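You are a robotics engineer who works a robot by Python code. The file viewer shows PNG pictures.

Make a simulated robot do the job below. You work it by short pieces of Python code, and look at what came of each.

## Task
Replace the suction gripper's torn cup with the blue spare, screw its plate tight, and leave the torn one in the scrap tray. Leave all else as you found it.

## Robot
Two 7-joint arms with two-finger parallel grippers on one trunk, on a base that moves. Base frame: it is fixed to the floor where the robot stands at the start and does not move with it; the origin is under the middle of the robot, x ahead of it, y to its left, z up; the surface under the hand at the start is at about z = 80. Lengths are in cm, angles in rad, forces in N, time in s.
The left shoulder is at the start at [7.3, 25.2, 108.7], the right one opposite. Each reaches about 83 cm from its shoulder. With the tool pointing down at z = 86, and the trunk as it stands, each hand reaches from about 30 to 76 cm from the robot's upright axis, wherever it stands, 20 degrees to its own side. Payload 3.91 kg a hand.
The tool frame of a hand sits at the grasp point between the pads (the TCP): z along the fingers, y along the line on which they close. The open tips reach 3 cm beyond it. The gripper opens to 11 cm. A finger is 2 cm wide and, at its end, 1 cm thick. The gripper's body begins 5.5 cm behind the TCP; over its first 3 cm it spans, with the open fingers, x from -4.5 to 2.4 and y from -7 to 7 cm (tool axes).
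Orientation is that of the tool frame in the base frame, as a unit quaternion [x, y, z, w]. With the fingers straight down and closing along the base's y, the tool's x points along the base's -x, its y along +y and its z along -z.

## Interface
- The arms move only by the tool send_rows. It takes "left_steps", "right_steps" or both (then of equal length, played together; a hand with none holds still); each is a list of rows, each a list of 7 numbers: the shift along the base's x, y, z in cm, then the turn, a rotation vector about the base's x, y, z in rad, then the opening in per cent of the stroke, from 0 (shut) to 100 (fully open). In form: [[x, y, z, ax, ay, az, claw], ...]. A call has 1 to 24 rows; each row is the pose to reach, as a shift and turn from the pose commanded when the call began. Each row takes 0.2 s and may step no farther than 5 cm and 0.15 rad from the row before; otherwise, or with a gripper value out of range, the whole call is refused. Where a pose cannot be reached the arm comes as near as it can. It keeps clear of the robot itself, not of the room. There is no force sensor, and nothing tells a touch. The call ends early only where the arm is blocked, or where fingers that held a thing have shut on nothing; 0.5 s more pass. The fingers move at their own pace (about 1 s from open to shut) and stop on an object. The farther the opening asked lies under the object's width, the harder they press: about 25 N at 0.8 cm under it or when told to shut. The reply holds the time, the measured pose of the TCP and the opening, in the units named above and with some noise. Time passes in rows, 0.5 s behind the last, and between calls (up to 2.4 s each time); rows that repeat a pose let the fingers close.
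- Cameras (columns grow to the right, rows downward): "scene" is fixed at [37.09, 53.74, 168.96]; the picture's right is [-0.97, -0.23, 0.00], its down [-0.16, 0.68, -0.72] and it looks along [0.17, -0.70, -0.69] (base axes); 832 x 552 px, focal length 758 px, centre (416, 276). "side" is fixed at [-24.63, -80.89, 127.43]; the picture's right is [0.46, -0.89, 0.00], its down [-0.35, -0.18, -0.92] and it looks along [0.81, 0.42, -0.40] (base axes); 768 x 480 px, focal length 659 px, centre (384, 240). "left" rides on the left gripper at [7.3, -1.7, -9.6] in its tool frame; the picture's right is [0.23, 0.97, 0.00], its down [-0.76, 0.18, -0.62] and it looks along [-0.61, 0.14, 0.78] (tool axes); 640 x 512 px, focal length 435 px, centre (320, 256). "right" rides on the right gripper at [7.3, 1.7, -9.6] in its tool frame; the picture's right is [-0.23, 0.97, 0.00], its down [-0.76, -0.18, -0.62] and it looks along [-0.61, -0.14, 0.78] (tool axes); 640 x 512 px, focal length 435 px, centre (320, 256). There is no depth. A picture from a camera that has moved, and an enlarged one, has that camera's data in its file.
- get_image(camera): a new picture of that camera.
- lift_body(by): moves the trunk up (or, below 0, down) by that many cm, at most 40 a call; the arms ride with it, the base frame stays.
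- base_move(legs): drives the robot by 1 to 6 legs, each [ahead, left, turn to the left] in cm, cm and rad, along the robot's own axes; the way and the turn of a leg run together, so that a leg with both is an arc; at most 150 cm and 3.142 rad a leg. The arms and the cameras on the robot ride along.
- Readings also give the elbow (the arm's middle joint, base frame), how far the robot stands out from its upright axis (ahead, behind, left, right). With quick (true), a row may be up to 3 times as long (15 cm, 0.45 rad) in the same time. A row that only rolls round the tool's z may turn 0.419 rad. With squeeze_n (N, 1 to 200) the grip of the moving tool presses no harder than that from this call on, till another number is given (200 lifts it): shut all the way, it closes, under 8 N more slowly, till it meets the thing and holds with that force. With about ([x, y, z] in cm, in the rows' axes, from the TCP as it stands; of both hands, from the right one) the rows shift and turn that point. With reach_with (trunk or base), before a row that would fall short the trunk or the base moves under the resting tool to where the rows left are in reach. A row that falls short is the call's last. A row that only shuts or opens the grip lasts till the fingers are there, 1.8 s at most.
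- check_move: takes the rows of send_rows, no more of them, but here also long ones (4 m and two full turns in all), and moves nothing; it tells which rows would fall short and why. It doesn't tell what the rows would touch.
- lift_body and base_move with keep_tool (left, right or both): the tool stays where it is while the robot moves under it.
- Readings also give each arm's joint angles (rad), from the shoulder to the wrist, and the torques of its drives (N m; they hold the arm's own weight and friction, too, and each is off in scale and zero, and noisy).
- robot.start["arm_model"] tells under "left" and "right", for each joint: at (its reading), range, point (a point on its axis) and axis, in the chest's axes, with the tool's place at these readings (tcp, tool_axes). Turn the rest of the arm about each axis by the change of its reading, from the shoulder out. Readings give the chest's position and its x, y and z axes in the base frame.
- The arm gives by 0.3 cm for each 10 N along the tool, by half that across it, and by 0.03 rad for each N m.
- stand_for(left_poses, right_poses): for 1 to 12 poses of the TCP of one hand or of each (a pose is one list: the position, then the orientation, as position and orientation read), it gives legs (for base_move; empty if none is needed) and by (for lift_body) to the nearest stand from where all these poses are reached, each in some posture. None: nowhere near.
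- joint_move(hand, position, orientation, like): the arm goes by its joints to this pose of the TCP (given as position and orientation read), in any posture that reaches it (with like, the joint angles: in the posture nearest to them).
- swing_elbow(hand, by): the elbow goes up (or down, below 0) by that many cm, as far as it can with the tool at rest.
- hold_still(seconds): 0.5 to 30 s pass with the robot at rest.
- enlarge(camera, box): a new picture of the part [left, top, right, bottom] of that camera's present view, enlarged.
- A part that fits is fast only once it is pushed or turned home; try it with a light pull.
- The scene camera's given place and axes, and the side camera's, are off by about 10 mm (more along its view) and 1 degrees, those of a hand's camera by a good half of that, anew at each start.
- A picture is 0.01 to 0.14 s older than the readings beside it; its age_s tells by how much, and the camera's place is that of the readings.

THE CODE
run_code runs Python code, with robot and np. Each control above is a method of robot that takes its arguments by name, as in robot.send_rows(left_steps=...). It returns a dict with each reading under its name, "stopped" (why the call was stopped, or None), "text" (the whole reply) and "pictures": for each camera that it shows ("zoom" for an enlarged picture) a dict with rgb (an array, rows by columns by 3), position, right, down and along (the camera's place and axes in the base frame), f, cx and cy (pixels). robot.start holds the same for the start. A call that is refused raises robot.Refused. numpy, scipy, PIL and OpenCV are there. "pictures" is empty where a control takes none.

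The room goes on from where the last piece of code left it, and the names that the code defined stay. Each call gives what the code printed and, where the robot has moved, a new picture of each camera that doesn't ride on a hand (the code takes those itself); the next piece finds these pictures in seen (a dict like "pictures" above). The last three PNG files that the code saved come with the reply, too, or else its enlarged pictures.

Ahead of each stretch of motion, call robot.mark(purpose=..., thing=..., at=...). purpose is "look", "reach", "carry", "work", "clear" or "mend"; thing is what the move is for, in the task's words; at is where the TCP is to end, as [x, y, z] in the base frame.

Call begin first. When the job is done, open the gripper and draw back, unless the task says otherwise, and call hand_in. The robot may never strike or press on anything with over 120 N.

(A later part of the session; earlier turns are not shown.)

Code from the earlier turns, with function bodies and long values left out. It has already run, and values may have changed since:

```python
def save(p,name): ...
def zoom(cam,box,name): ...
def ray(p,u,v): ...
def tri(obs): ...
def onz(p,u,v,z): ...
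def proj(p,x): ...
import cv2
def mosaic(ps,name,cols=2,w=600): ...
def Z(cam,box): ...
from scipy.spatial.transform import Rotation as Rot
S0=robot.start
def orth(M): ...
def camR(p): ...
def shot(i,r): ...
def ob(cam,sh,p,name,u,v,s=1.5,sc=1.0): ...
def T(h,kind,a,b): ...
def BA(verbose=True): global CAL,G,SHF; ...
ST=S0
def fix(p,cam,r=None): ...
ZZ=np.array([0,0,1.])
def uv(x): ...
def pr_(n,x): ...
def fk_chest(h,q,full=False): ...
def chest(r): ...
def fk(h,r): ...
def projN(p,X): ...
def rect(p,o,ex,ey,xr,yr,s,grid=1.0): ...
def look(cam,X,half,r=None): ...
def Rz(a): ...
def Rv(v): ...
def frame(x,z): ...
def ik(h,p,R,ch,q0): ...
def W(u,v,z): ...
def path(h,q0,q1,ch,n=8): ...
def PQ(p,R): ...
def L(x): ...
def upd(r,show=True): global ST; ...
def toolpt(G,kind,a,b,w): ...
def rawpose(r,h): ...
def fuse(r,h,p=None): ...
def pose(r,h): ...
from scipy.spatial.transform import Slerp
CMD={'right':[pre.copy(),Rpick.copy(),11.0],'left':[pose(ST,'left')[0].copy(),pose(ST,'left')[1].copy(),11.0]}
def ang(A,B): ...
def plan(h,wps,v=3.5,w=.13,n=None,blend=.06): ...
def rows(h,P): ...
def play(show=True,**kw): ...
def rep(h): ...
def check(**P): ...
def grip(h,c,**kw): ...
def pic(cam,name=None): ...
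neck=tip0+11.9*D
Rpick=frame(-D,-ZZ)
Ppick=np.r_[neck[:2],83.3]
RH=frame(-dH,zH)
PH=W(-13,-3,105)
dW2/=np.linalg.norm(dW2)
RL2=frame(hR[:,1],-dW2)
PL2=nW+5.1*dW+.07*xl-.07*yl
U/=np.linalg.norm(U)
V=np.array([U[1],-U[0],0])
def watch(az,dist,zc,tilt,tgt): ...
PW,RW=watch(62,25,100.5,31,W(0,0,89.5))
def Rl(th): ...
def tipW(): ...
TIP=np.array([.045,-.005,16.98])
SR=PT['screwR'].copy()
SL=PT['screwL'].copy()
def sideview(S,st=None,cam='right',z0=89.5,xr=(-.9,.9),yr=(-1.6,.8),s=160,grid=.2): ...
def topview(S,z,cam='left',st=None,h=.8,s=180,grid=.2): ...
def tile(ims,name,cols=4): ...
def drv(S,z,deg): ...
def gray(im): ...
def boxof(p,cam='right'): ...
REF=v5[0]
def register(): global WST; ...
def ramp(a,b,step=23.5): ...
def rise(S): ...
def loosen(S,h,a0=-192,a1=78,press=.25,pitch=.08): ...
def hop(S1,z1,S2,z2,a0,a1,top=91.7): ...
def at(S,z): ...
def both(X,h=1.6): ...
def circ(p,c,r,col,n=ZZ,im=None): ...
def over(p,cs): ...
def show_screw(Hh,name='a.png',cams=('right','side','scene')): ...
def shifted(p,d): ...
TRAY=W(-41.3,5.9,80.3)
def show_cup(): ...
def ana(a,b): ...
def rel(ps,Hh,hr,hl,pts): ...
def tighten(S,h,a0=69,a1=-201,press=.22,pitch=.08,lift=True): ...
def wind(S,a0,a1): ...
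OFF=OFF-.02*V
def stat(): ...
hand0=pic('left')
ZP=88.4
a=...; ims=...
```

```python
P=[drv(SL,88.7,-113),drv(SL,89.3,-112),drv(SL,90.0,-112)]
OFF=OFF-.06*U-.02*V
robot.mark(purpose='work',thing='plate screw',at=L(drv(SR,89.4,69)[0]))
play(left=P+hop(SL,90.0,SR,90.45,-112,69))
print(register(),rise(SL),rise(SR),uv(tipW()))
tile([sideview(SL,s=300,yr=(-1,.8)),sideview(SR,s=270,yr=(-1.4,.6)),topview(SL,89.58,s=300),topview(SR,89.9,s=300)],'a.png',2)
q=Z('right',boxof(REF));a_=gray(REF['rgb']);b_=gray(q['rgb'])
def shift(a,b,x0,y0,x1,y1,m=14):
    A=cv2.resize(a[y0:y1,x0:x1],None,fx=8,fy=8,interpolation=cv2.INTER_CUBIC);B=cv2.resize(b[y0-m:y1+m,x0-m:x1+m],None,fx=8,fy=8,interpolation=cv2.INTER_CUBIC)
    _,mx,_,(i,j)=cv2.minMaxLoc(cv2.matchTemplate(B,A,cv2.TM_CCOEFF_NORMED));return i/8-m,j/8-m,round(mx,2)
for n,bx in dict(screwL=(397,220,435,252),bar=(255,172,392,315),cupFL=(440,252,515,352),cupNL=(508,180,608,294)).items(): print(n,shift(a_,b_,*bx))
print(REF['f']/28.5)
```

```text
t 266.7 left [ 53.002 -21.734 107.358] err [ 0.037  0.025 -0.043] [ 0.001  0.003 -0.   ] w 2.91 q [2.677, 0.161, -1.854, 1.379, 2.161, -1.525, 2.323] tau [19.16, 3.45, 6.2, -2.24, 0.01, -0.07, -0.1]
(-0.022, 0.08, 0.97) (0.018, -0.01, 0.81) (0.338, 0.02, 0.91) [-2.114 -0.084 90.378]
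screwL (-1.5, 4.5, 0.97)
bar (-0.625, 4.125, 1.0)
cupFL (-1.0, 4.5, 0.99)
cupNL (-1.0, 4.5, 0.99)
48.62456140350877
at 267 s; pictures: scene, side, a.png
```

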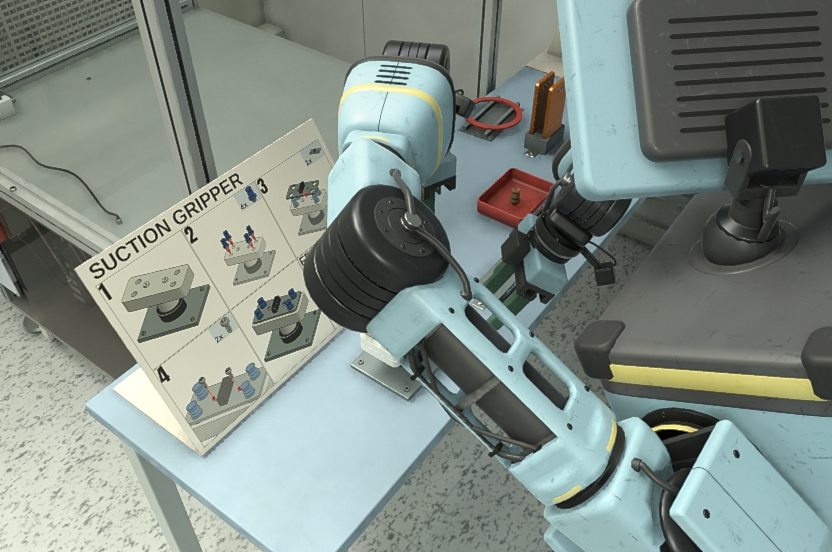

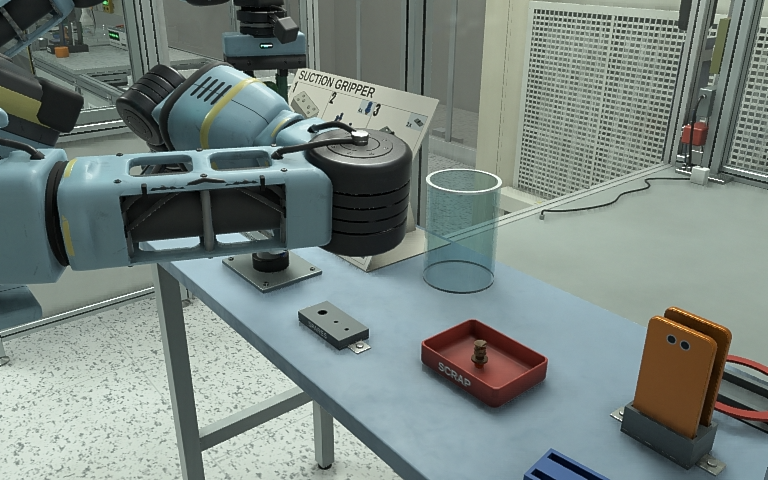

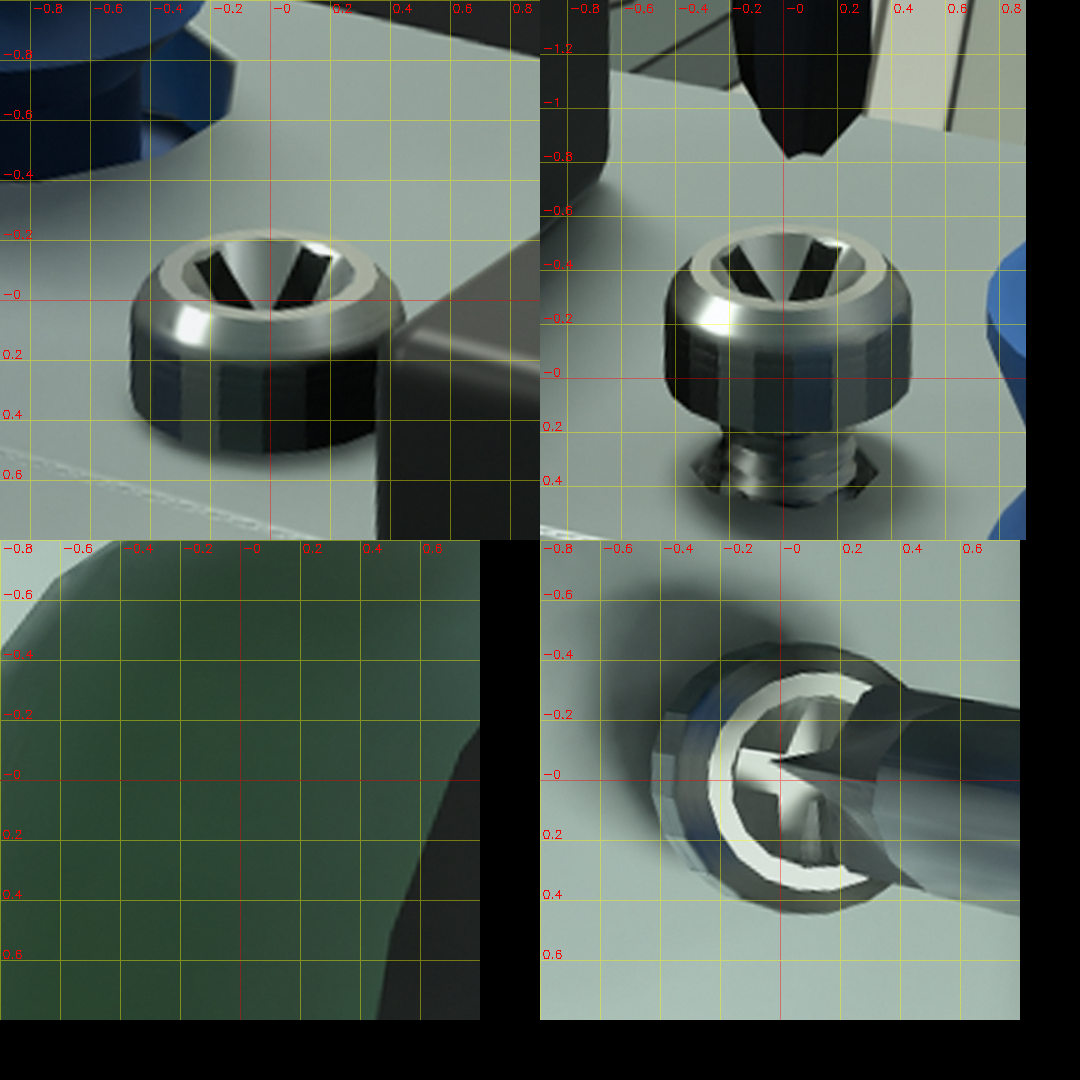

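```python
OFF=OFF-.075*U-.05*V
h=.33;ims=[]
for k in range(5):
    if k: wind(SR,-201,70)
    tighten(SR,h,a0=70 if k else 69);m=rise(SR);print(ST['time_s'],m,uv(tipW()))
    ims+=[sideview(SR,s=160,yr=(-1.4,.6)),topview(SR,89.58+m[0],s=180)]
    ok=.03<h-m[0]<.085;h=m[0]
    if not ok: break
tile(ims,'a.png')
```

```text
270.7 (0.273, 0.005, 0.99) [-2.094  0.057 90.334]
277.8 (0.218, 0.01, 0.98) [-2.067 -0.029 90.145]
284.8 (0.148, 0.01, 0.99) [-2.031 -0.017 90.149]
291.8 (0.098, 0.005, 0.99) [-2.044  0.097 90.085]
298.9 (0.028, 0.01, 0.99) [-1.999 -0.034 90.015]
at 299 s; pictures: scene, side, a.png
```

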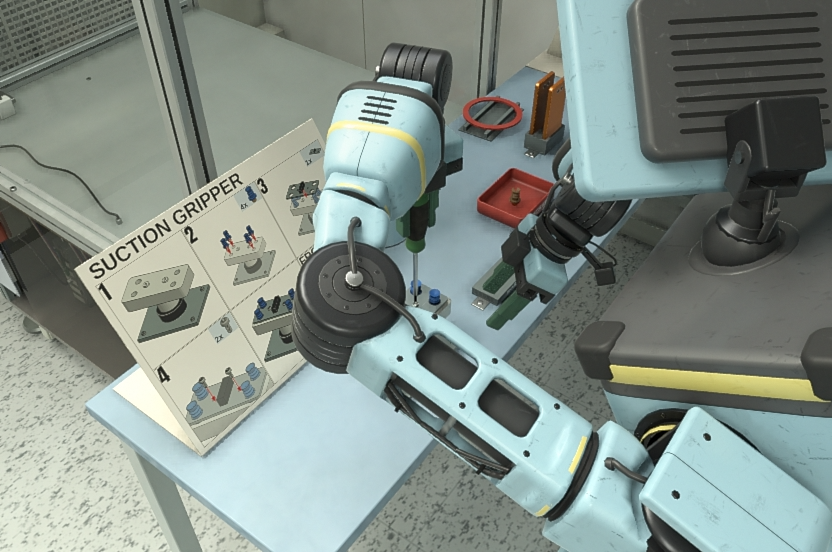

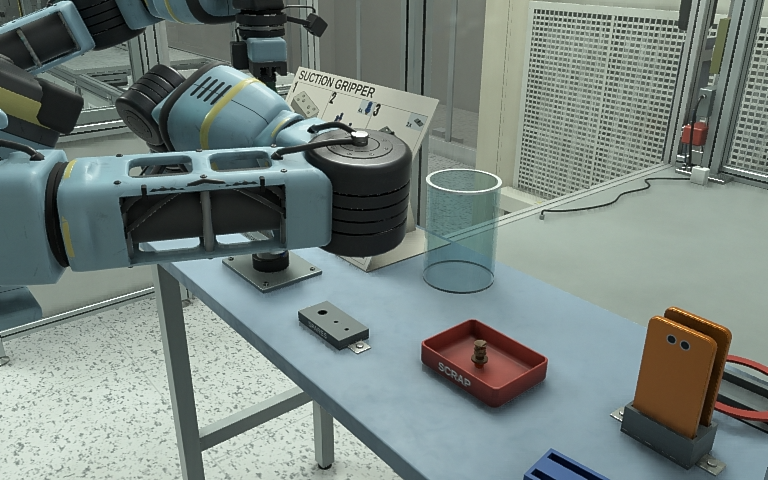

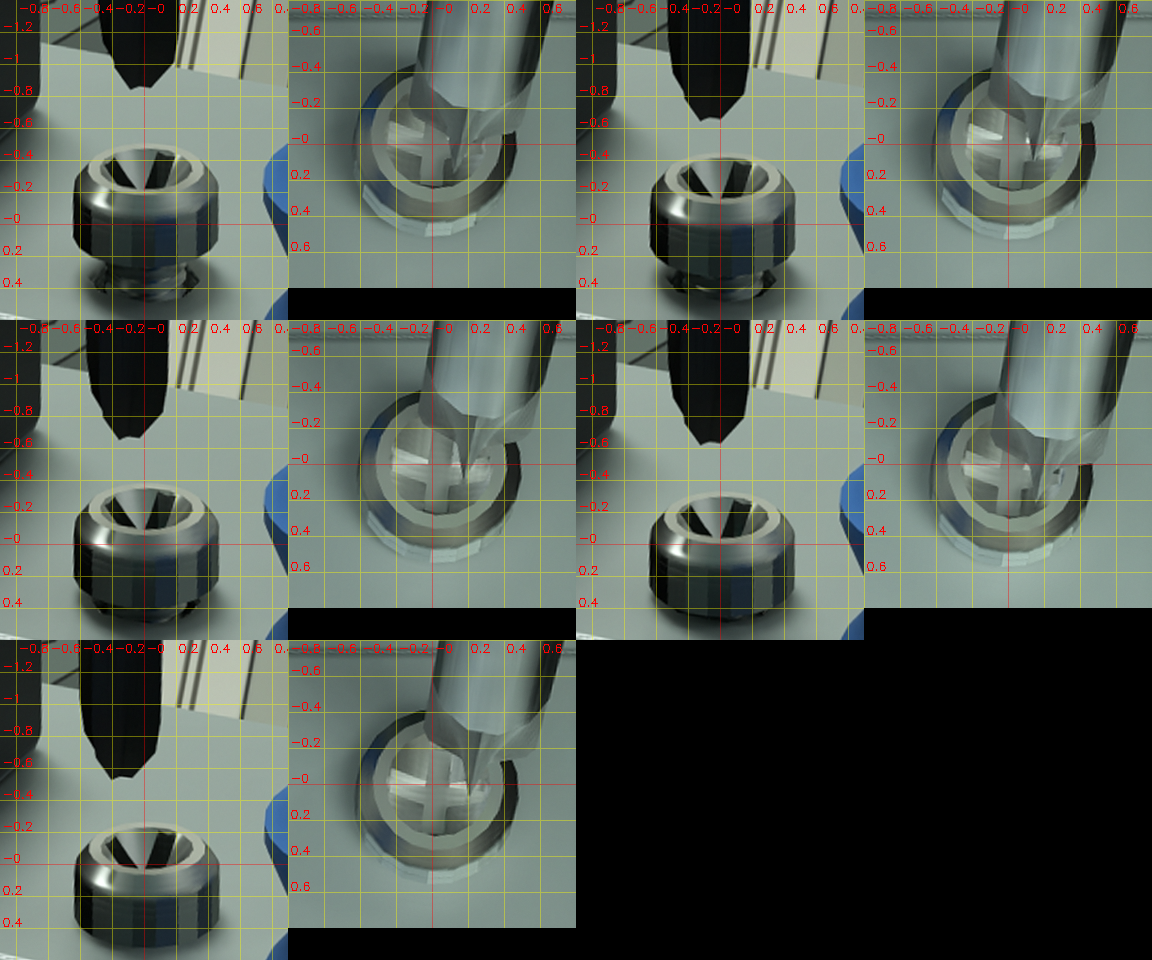

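```python
wind(SR,-201,69);OFF=OFF+.08*U
register();ims=[sideview(SR,s=150,yr=(-1.,.8)),topview(SR,89.58,s=170)]
A=ramp(69,-50,15)
play(left=[drv(SR,z,69) for z in(89.65,89.25,88.95)]+[drv(SR,z,a) for z,a in zip(np.linspace(88.85,88.55,len(A)),A)],show=False);a=-50;print(a,stat())
for k in range(8):
    t=abs(ST['left_joint torques'][6])
    if t>.68 or a<-185: break
    d=float(np.clip((.74-t)/.0088*.8,6,32));n=int(np.ceil(d/8))
    play(left=[drv(SR,88.45,a-d*(i+1)/n) for i in range(n)],show=False);a-=d;s=stat();print(a,s)
    register();ims+=[sideview(SR,s=150,yr=(-1.,.8)),topview(SR,89.58,s=170)]
    if s[2][2]>89.43 or abs(s[0])<t-.1: break
tile(ims,'a.png')
```

```text
-50 (-0.13, 0.37, array([-2.14,  0.02, 89.21]), 2.91, 12.94)
-82.0 (-0.52, 0.82, array([-2.15, -0.01, 89.18]), 2.91, 11.7)
-102.0 (-0.72, 1.16, array([-2.14, -0.01, 89.21]), 2.91, 12.12)
at 307 s; pictures: scene, side, a.png
```

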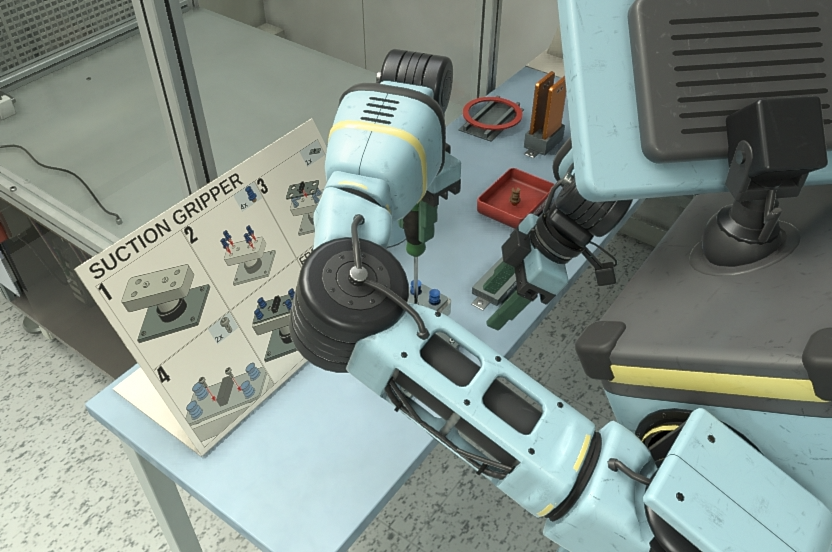

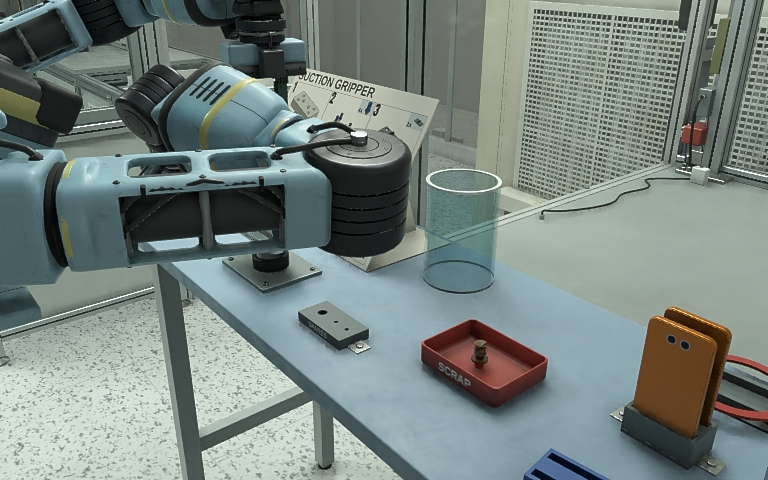

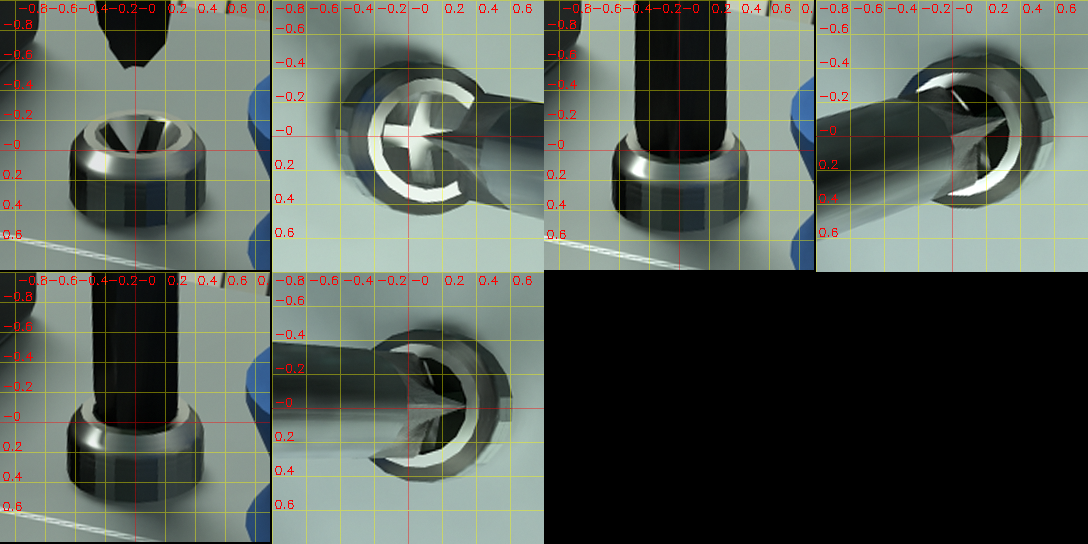

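```python
play(left=[drv(SR,88.4,-107),drv(SR,88.4,-112)],show=False);print(stat())
def cont(h,P,*a,**k):
    c=CMD[h];CMD[h]=list(P[-1]);Q=plan(h,*a,**k);CMD[h]=c;return P+Q
Pl=[drv(SR,88.7,-110),drv(SR,89.3,-109),drv(SR,90.2,-109)]
sl=Slerp([0,1],Rot.from_matrix([Pl[-1][1],RL2]));t1=PL2+RL2@TIP;t0=at(SR,94.5)
wp=[(t0+(t1-t0)*max(0,(s-.15)/.85)-sl(s).as_matrix()@TIP,sl(s).as_matrix()) for s in(.15,.35,.55,.78,1)]
Pl=cont('left',Pl,wp,v=2,w=.14,blend=.04)
PHpre=PH-6*RH[:,2]
Pr=[list(CMD['right'])]*4+plan('right',[(W(-13,-11,102),Slerp([0,1],Rot.from_matrix([RH,RW]))(.6).as_matrix()),(PHpre,RH,6)],n=15)
print(len(Pl))
for i,a_ in enumerate(Pl):
    b=Pr[min(i,len(Pr)-1)];print(uv(a_[0]+a_[1]@TIP).round(1),uv(a_[0]).round(1),uv(a_[0]+a_[1]@np.array([9,-1.7,-11])).round(1),uv(a_[0]-19*a_[1][:,2]).round(1),'|',uv(b[0]+3*b[1][:,2]).round(1),uv(b[0]-19*b[1][:,2]).round(1))
check(left=Pl,right=Pr)
```

```text
(-0.79, 1.4, array([-2.29, -0.01, 89.3 ]), 2.91, 10.9)
20
[-2.1  0.  88.7] [ -2.2  -0.  105.7] [  6.8   1.5 116.7] [ -2.2  -0.  124.7] | [ -5.1 -10.7  92.8] [-11.9 -19.8 111.7]
[-2.1  0.  89.3] [ -2.2  -0.  106.3] [  6.9   1.3 117.3] [ -2.2  -0.  125.3] | [ -5.1 -10.7  92.8] [-11.9 -19.8 111.7]
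[-2.1  0.  90.2] [ -2.2  -0.  107.2] [  6.9   1.3 118.2] [ -2.2  -0.  126.2] | [ -5.1 -10.7  92.8] [-11.9 -19.8 111.7]
[-2.1 -0.  90.6] [ -2.1   0.1 107.6] [  7.1   1.3 118.5] [ -1.9   0.3 126.6] | [ -5.1 -10.7  92.8] [-11.9 -19.8 111.7]
[-2.1 -0.1 91.9] [ -1.6   0.6 108.9] [  7.9   1.3 119.6] [ -1.    1.3 127.9] | [ -5.4 -10.7  93.1] [-12.4 -19.7 111.9]
[-2.3 -0.1 93.6] [ -1.2   1.1 110.5] [  8.7   1.2 120.8] [  0.1   2.5 129.4] | [ -6.3 -10.6  94.1] [-14.1 -19.3 112.7]
[-3.  -0.2 94.4] [ -1.2   1.5 111.2] [  8.9   0.8 121.2] [  0.9   3.5 129.9] | [ -7.5 -10.4  95.4] [-16.3 -18.8 113.8]
[-4.3 -0.5 94.4] [ -1.7   1.7 111.1] [  8.6   0.2 120.9] [  1.3   4.2 129.7] | [ -8.7 -10.3  96.7] [-18.4 -18.2 114.8]
[-5.6 -0.7 94.4] [ -2.2   1.9 110.9] [  8.1  -0.6 120.4] [  1.6   4.7 129.3] | [ -9.9 -10.2  98. ] [-20.5 -17.5 115.9]
[-7.  -0.9 94.4] [ -2.7   1.9 110.6] [  7.6  -1.4 120. ] [  2.1   4.9 128.8] | [-11.   -9.9  99.3] [-22.4 -16.7 116.8]
[-8.4 -1.1 94.4] [ -3.2   1.7 110.4] [  6.9  -2.4 119.5] [  2.6   4.9 128.2] | [-11.7  -9.3 100.4] [-24.  -15.4 117.6]
[-9.7 -1.3 94.4] [ -3.7   1.5 110.1] [  6.2  -3.5 119.1] [  3.    4.7 127.5] | [-12.2  -8.4 101.3] [-25.2 -13.8 118.3]
[-11.1  -1.6  94.4] [ -4.2   1.2 109.7] [  5.3  -4.6 118.7] [  3.4   4.2 126.8] | [-12.7  -7.5 102.3] [-26.4 -12.1 118.9]
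[-12.5  -1.8  94.4] [ -4.8   0.7 109.4] [  4.2  -5.9 118.3] [  3.8   3.4 126.1] | [-13.2  -6.6 103.2] [-27.5 -10.3 119.5]
[-13.8  -2.   94.4] [ -5.4   0.1 109. ] [  3.1  -7.1 118. ] [  4.1   2.5 125.3] | [-13.7  -5.7 104.2] [-28.6  -8.5 120.2]
[-15.2  -2.2  94.4] [ -6.   -0.5 108.6] [  1.8  -8.4 117.7] [  4.2   1.3 124.6] | [-14.2  -4.8 105.1] [-29.5  -6.7 120.8]
[-16.6  -2.4  94.4] [ -6.8  -1.3 108.3] [  0.3  -9.7 117.4] [  4.1  -0.1 123.8] | [-14.7  -3.9 106.1] [-30.5  -4.9 121.4]
[-17.9  -2.6  94.4] [ -7.6  -2.2 107.9] [ -1.2 -11.  117.2] [  3.9  -1.7 123. ] | [-15.1  -3.2 106.8] [-31.1  -3.5 121.9]
[-18.8  -2.8  94.4] [ -8.2  -2.8 107.6] [ -2.5 -11.9 117.1] [  3.7  -2.9 122.5] | [-15.2  -3.  107. ] [-31.3  -3.  122. ]
[-19.1  -2.8  94.4] [ -8.4  -3.  107.6] [ -2.9 -12.2 117. ] [  3.6  -3.3 122.3] | [-15.2  -3.  107. ] [-31.3  -3.  122. ]
every row is in reach
at 308 s; pictures: scene, side
```

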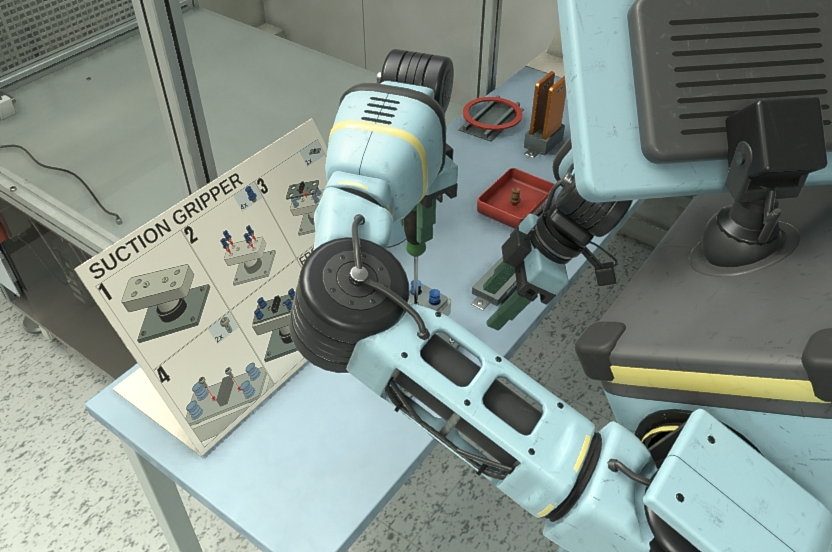

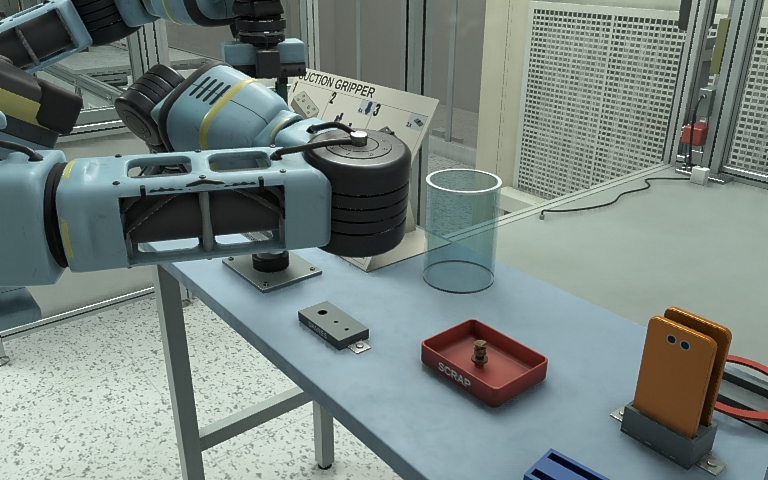

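```python
robot.mark(purpose='carry',thing='screwdriver',at=L(PL2))
play(left=Pl[:3],show=False);print(rise(SR),rise(SL))
fin=Z('right',boxof(REF));mosaic([REF['rgb'][::-1,::-1].copy(),fin['rgb'][::-1,::-1].copy()],'a.png',w=640)
play(left=Pl[3:],right=Pr[3:])
mosaic([pic('left'),pic('right')],'b.png',w=640)
```

```text
(0.003, 0.005, 0.97) (0.003, 0.0, 0.82)
t 312.7 left [ 47.83  -26.282 107.539] err [ 0.127  0.04  -0.014] [-0.     0.004 -0.002] w 2.91 q [2.449, 0.408, -1.602, 1.703, 2.089, -0.97, 1.251] tau [18.76, 1.18, 8.0, -1.24, 0.29, 0.69, -0.07]
t 312.7 right [ 44.144 -34.651 109.106] err [ 0.063 -0.057  0.014] [-0.002  0.001 -0.002] w 5.92 q [2.018, 0.878, -1.038, 1.855, 2.082, -1.33, -0.538] tau [14.56, 0.77, 8.06, -0.31, 0.35, 0.66, 0.0]
at 313 s; pictures: scene, side, a.png, b.png
```

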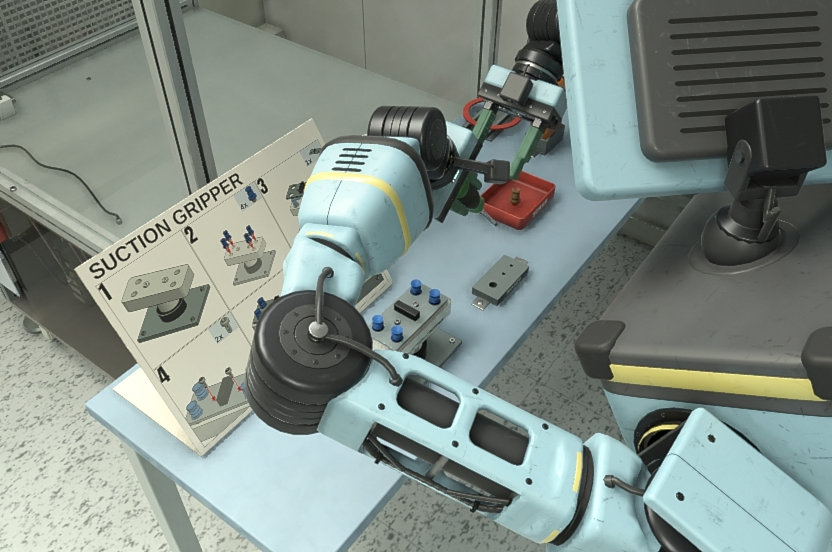

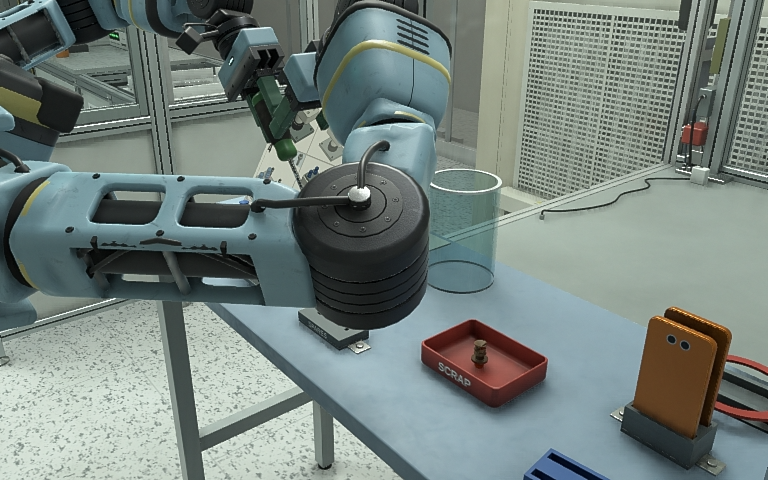

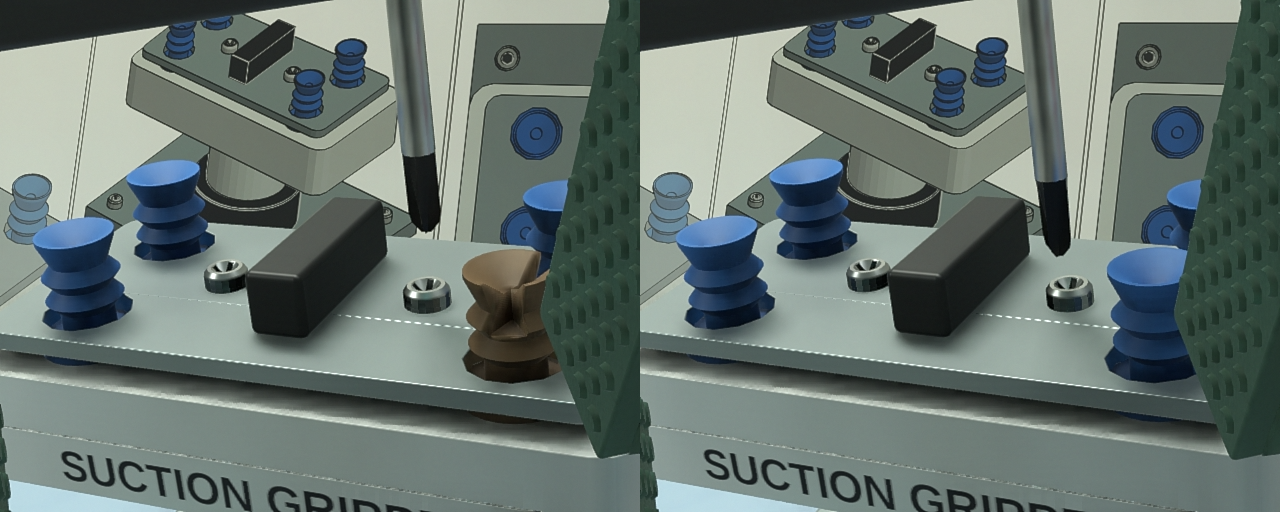

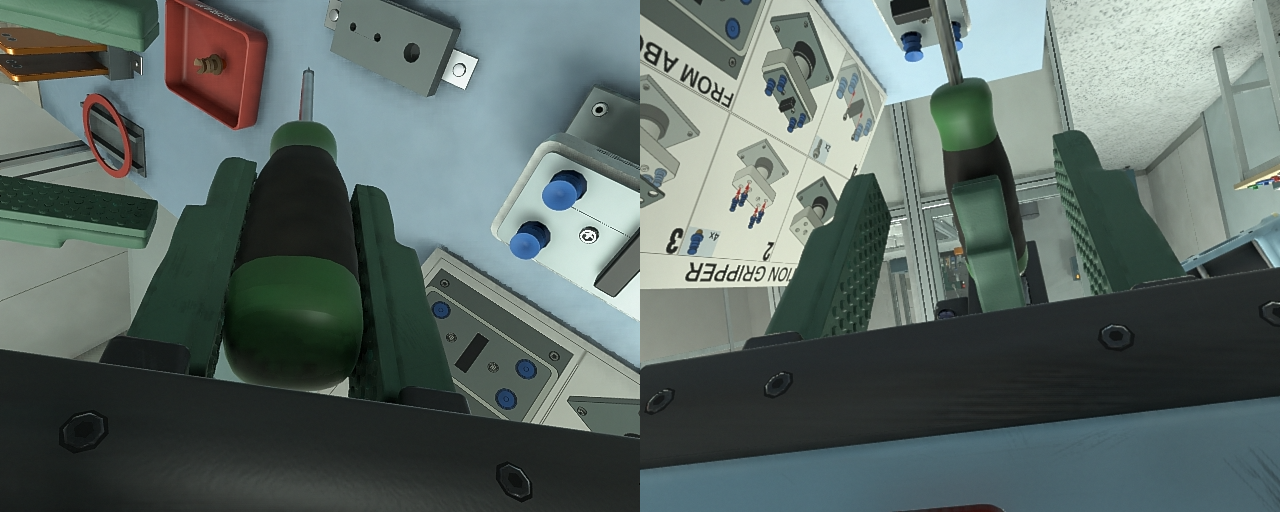

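```python
PH2=PH+np.array([.05,0,0])
robot.mark(purpose='reach',thing='screwdriver',at=L(PH2))
play(right=plan('right',[(PH2,RH,4.8)],v=2))
i0=pic('right')
grip('right',0,squeeze_n=200);rep('left')
mosaic([i0,pic('right'),pic('left')],'a.png',w=560)
```

```text
t 314.2 right [ 45.908 -30.599 104.942] err [ 0.015 -0.024 -0.058] [-0.001  0.003  0.001] w 4.81 q [1.955, 0.801, -1.089, 1.899, 1.969, -1.227, -0.485] tau [15.26, 0.56, 8.3, 0.25, 0.26, 0.68, 0.02]
t 315.0 right [ 45.894 -30.602 104.957] err [ 0.001 -0.027 -0.043] [-0.001  0.003  0.001] w 2.66 q [1.955, 0.801, -1.087, 1.899, 1.969, -1.229, -0.485] tau [15.19, 0.12, 8.09, -0.6, 0.2, 0.61, -0.01]
t 315.0 left [ 47.842 -26.286 107.526] err [ 0.139  0.037 -0.028] [ 0.001  0.003 -0.004] w 2.91 q [2.449, 0.408, -1.602, 1.702, 2.089, -0.972, 1.25] tau [19.28, 0.63, 8.05, -1.28, 0.3, 0.7, -0.01]
at 315 s; pictures: scene, side, a.png
```

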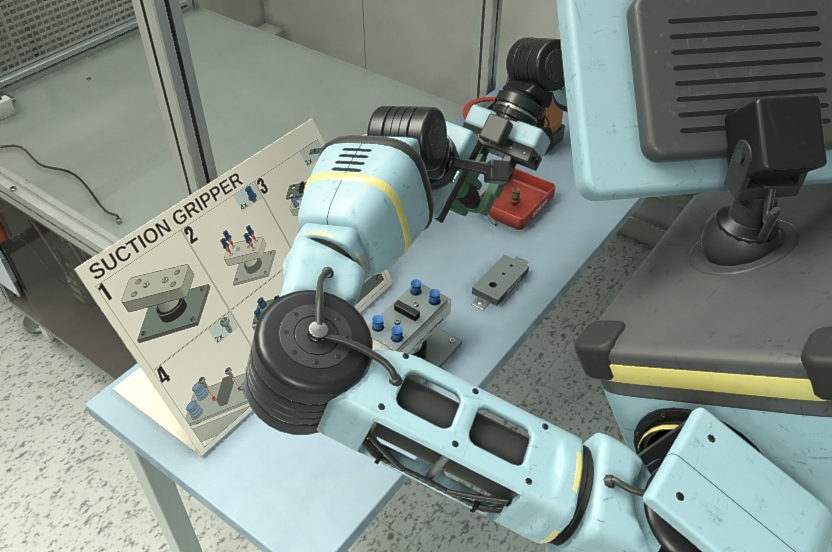

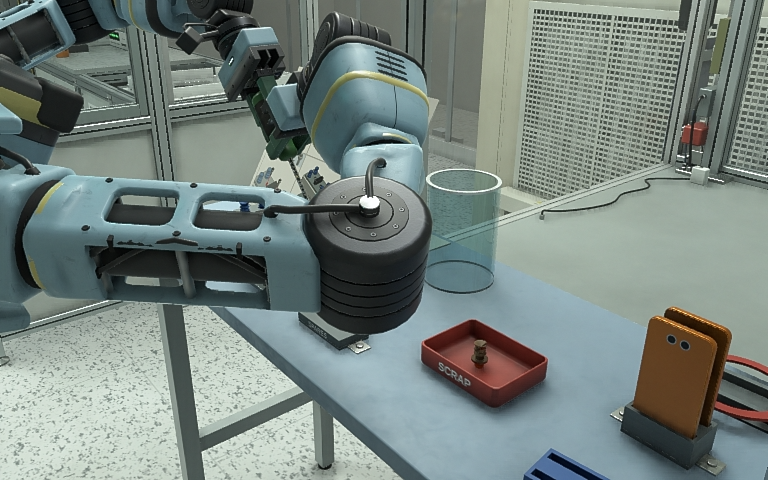

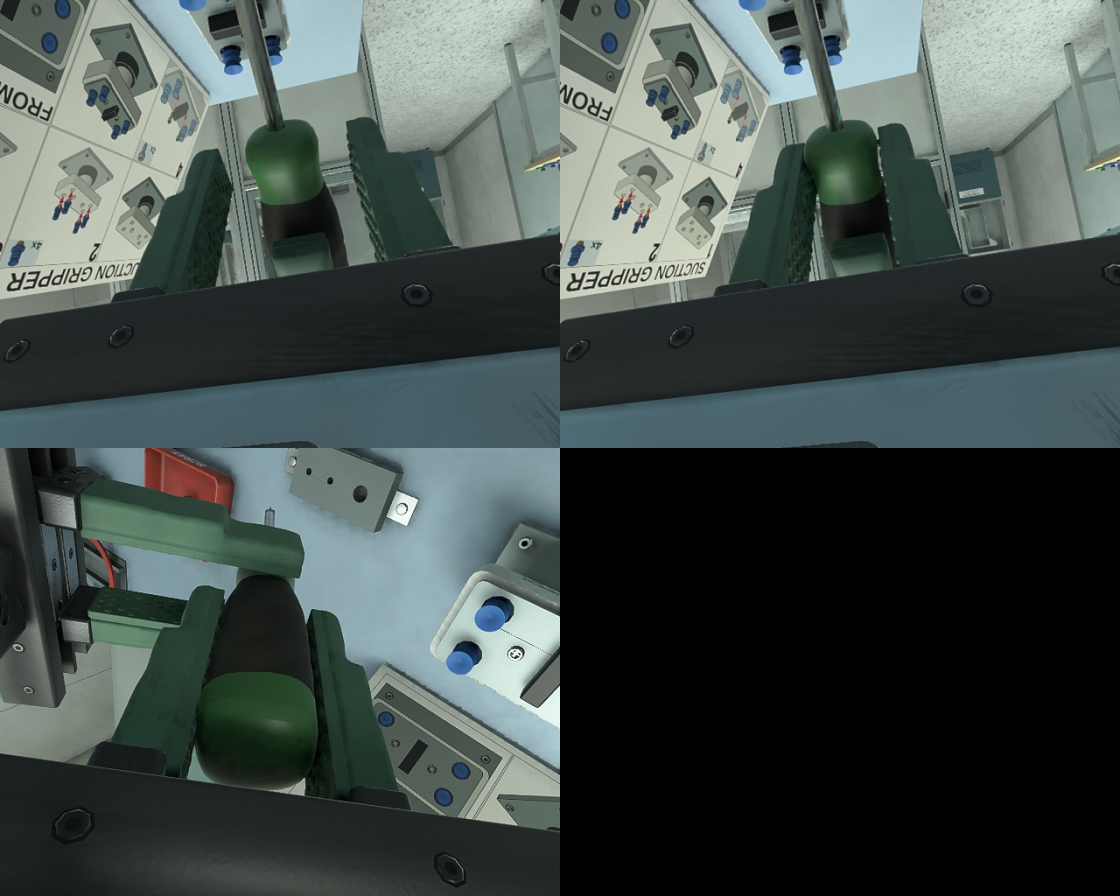

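```python
robot.mark(purpose='carry',thing='screwdriver',at=L(Ppick))
Pl=cont('left',[[PL2,RL2,5.5]]*3,[(PL2+9.5*dW2,RL2,6),(W(27,-10,111),Rl(0),11)],v=3,blend=.04)
Pr=[list(CMD['right'])]*8+plan('right',[(Ppick+9*ZZ,Rpick),(Ppick+1.2*ZZ,)],v=3.3)+[[Ppick+z*ZZ,Rpick,0.] for z in(.6,.25,.03)]
print(len(Pl),len(Pr),[round(float((p[0]-PL2)@dW2),1) for p in Pl[:9]]);check(left=Pl,right=Pr)
play(left=Pl,right=Pr)
mosaic([pic('right'),look('scene',neck,11)],'a.png',w=640)
```

```text
19 22 [0.0, 0.0, 0.0, 0.7, 2.9, 5.7, 8.4, 10.4, 12.0]
every row is in reach
t 320.2 left [ 55.563   8.944 111.024] err [-0.005  0.056  0.024] [0.001 0.    0.001] w 10.92 q [2.705, 1.056, -1.62, 1.969, 2.039, -1.883, 0.979] tau [12.34, -6.06, 6.21, -1.52, 0.0, -0.04, -0.05]
t 320.2 right [ 51.114 -40.023  83.278] err [ 0.12  -0.081 -0.052] [ 0.003 -0.     0.   ] w 2.66 q [1.955, 0.545, -1.534, 1.508, 1.447, -1.518, -0.752] tau [18.86, -0.37, 8.45, 0.97, -0.06, 0.02, -0.01]
at 320 s; pictures: scene, side, a.png
```

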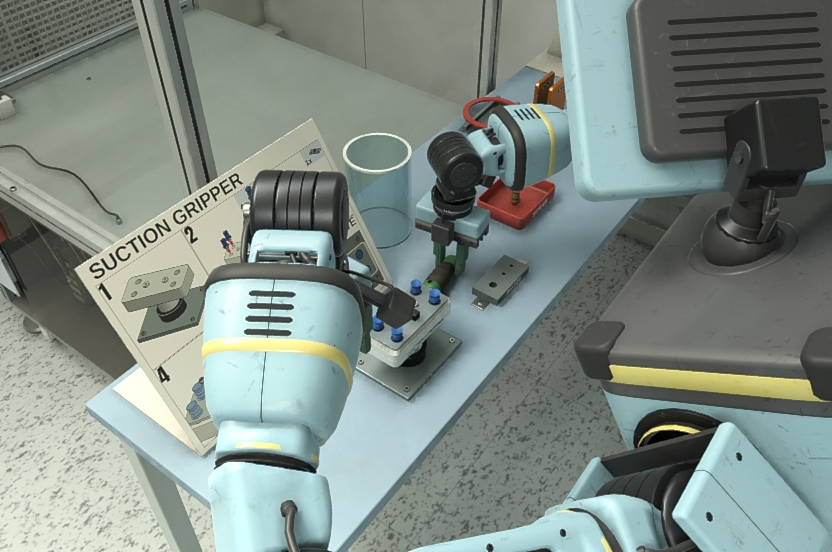

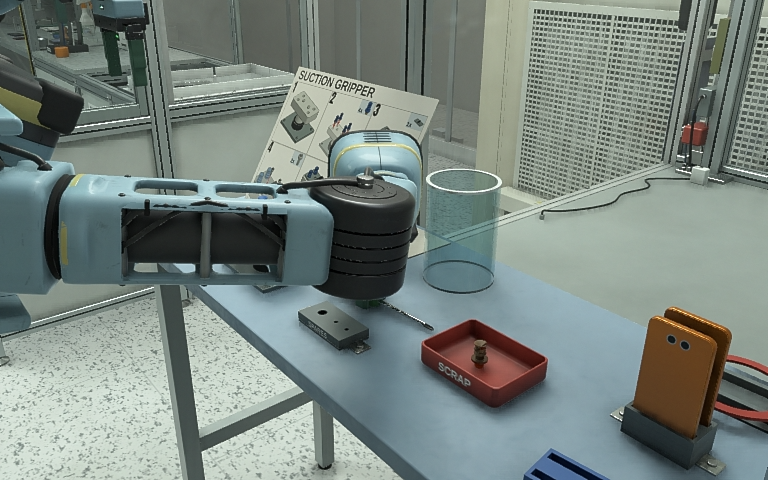

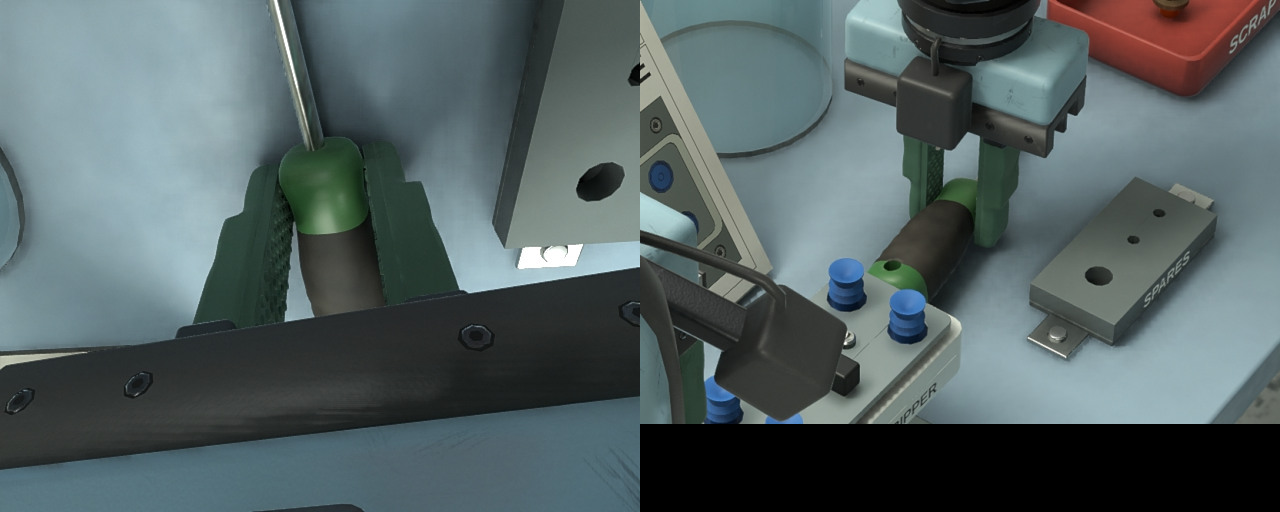

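```python
END=W(-30,-10,108)
robot.mark(purpose='clear',thing='screwdriver',at=L(END))
p0=CMD['right'][0]
P=cont('right',[[p0,Rpick,4.],[p0,Rpick,5.5],[p0,Rpick,5.5]],[(p0+10*ZZ,Rpick,6),(END,Rz(-.6)@Rpick,11)],v=3.3);check(right=P)
play(right=P)
mosaic([ana(S0['pictures']['scene'],pic('scene')),ana(S0['pictures']['side'],pic('side'))],'a.png',w=768)
mosaic([pic('right'),look('right',W(0,0,89.5),7),look('scene',W(-22,3,82),20),look('side',TRAY+ZZ,7)],'b.png',w=640)
```

```text
every row is in reach
t 324.3 right [ 32.633 -43.326 107.973] err [ 0.024 -0.043 -0.027] [ 0.001 -0.004 -0.001] w 10.86 q [2.477, 1.0, -1.419, 2.044, 1.972, -1.876, 0.007] tau [12.52, -3.65, 7.11, -2.35, 0.07, -0.13, -0.06]
at 324 s; pictures: scene, side, a.png, b.png
```

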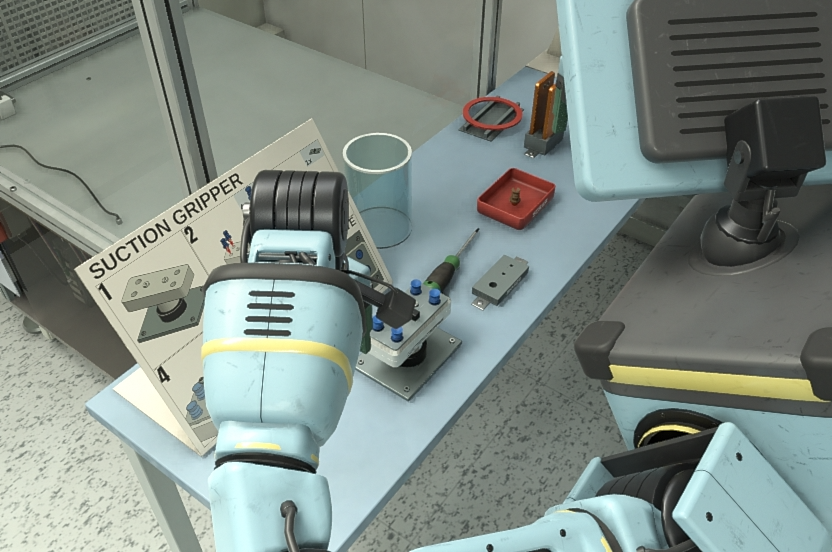

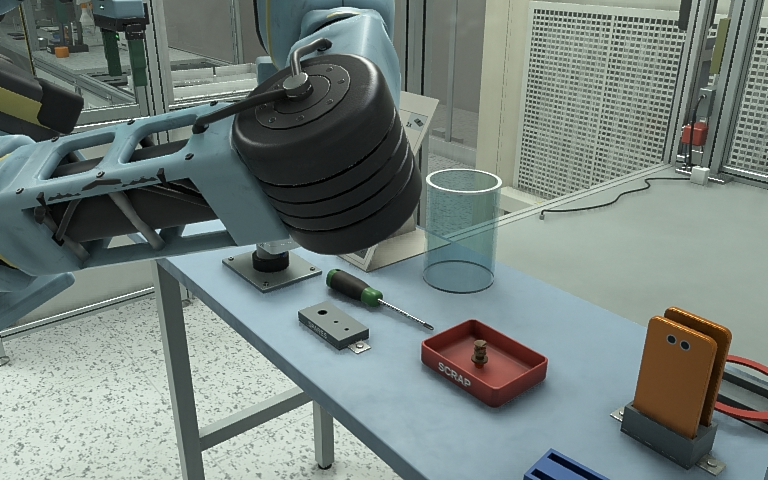

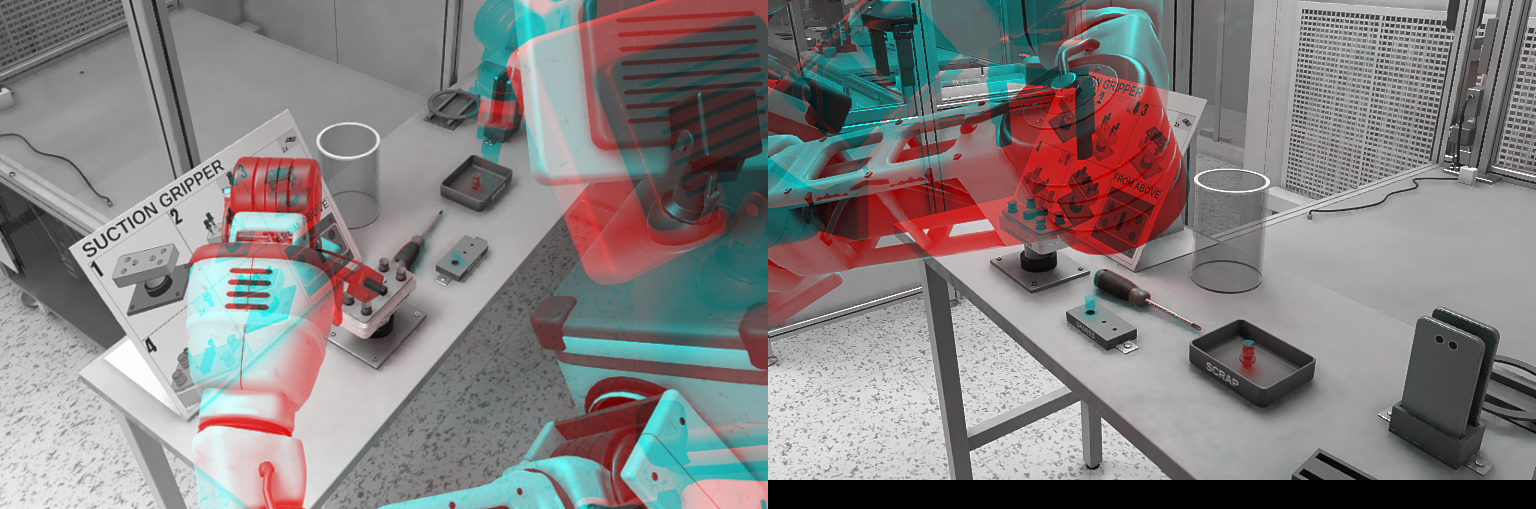

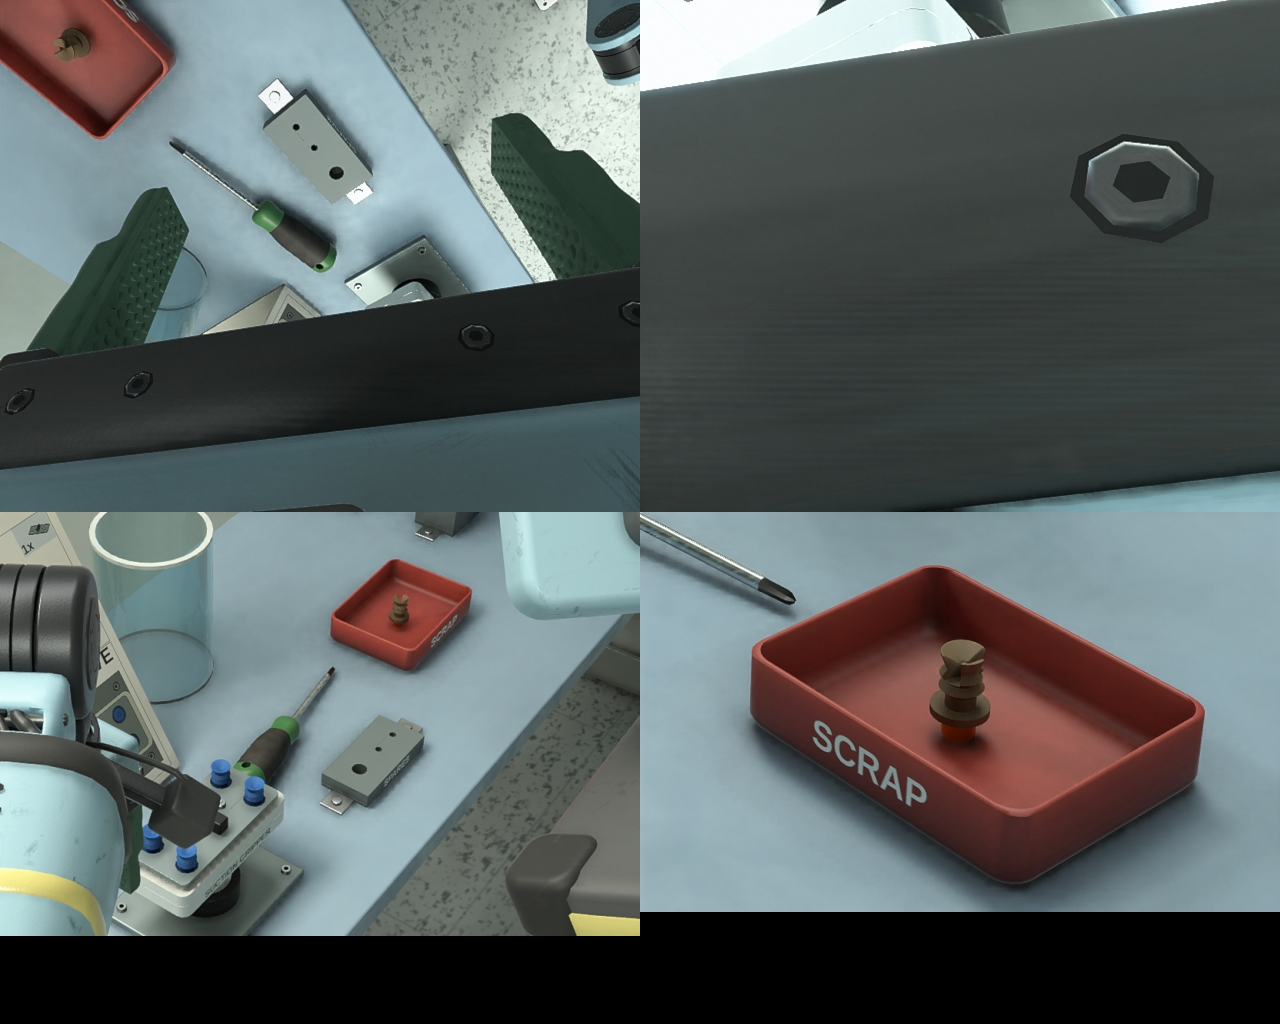

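Request:
hand_in()

```text
Handed in.
```

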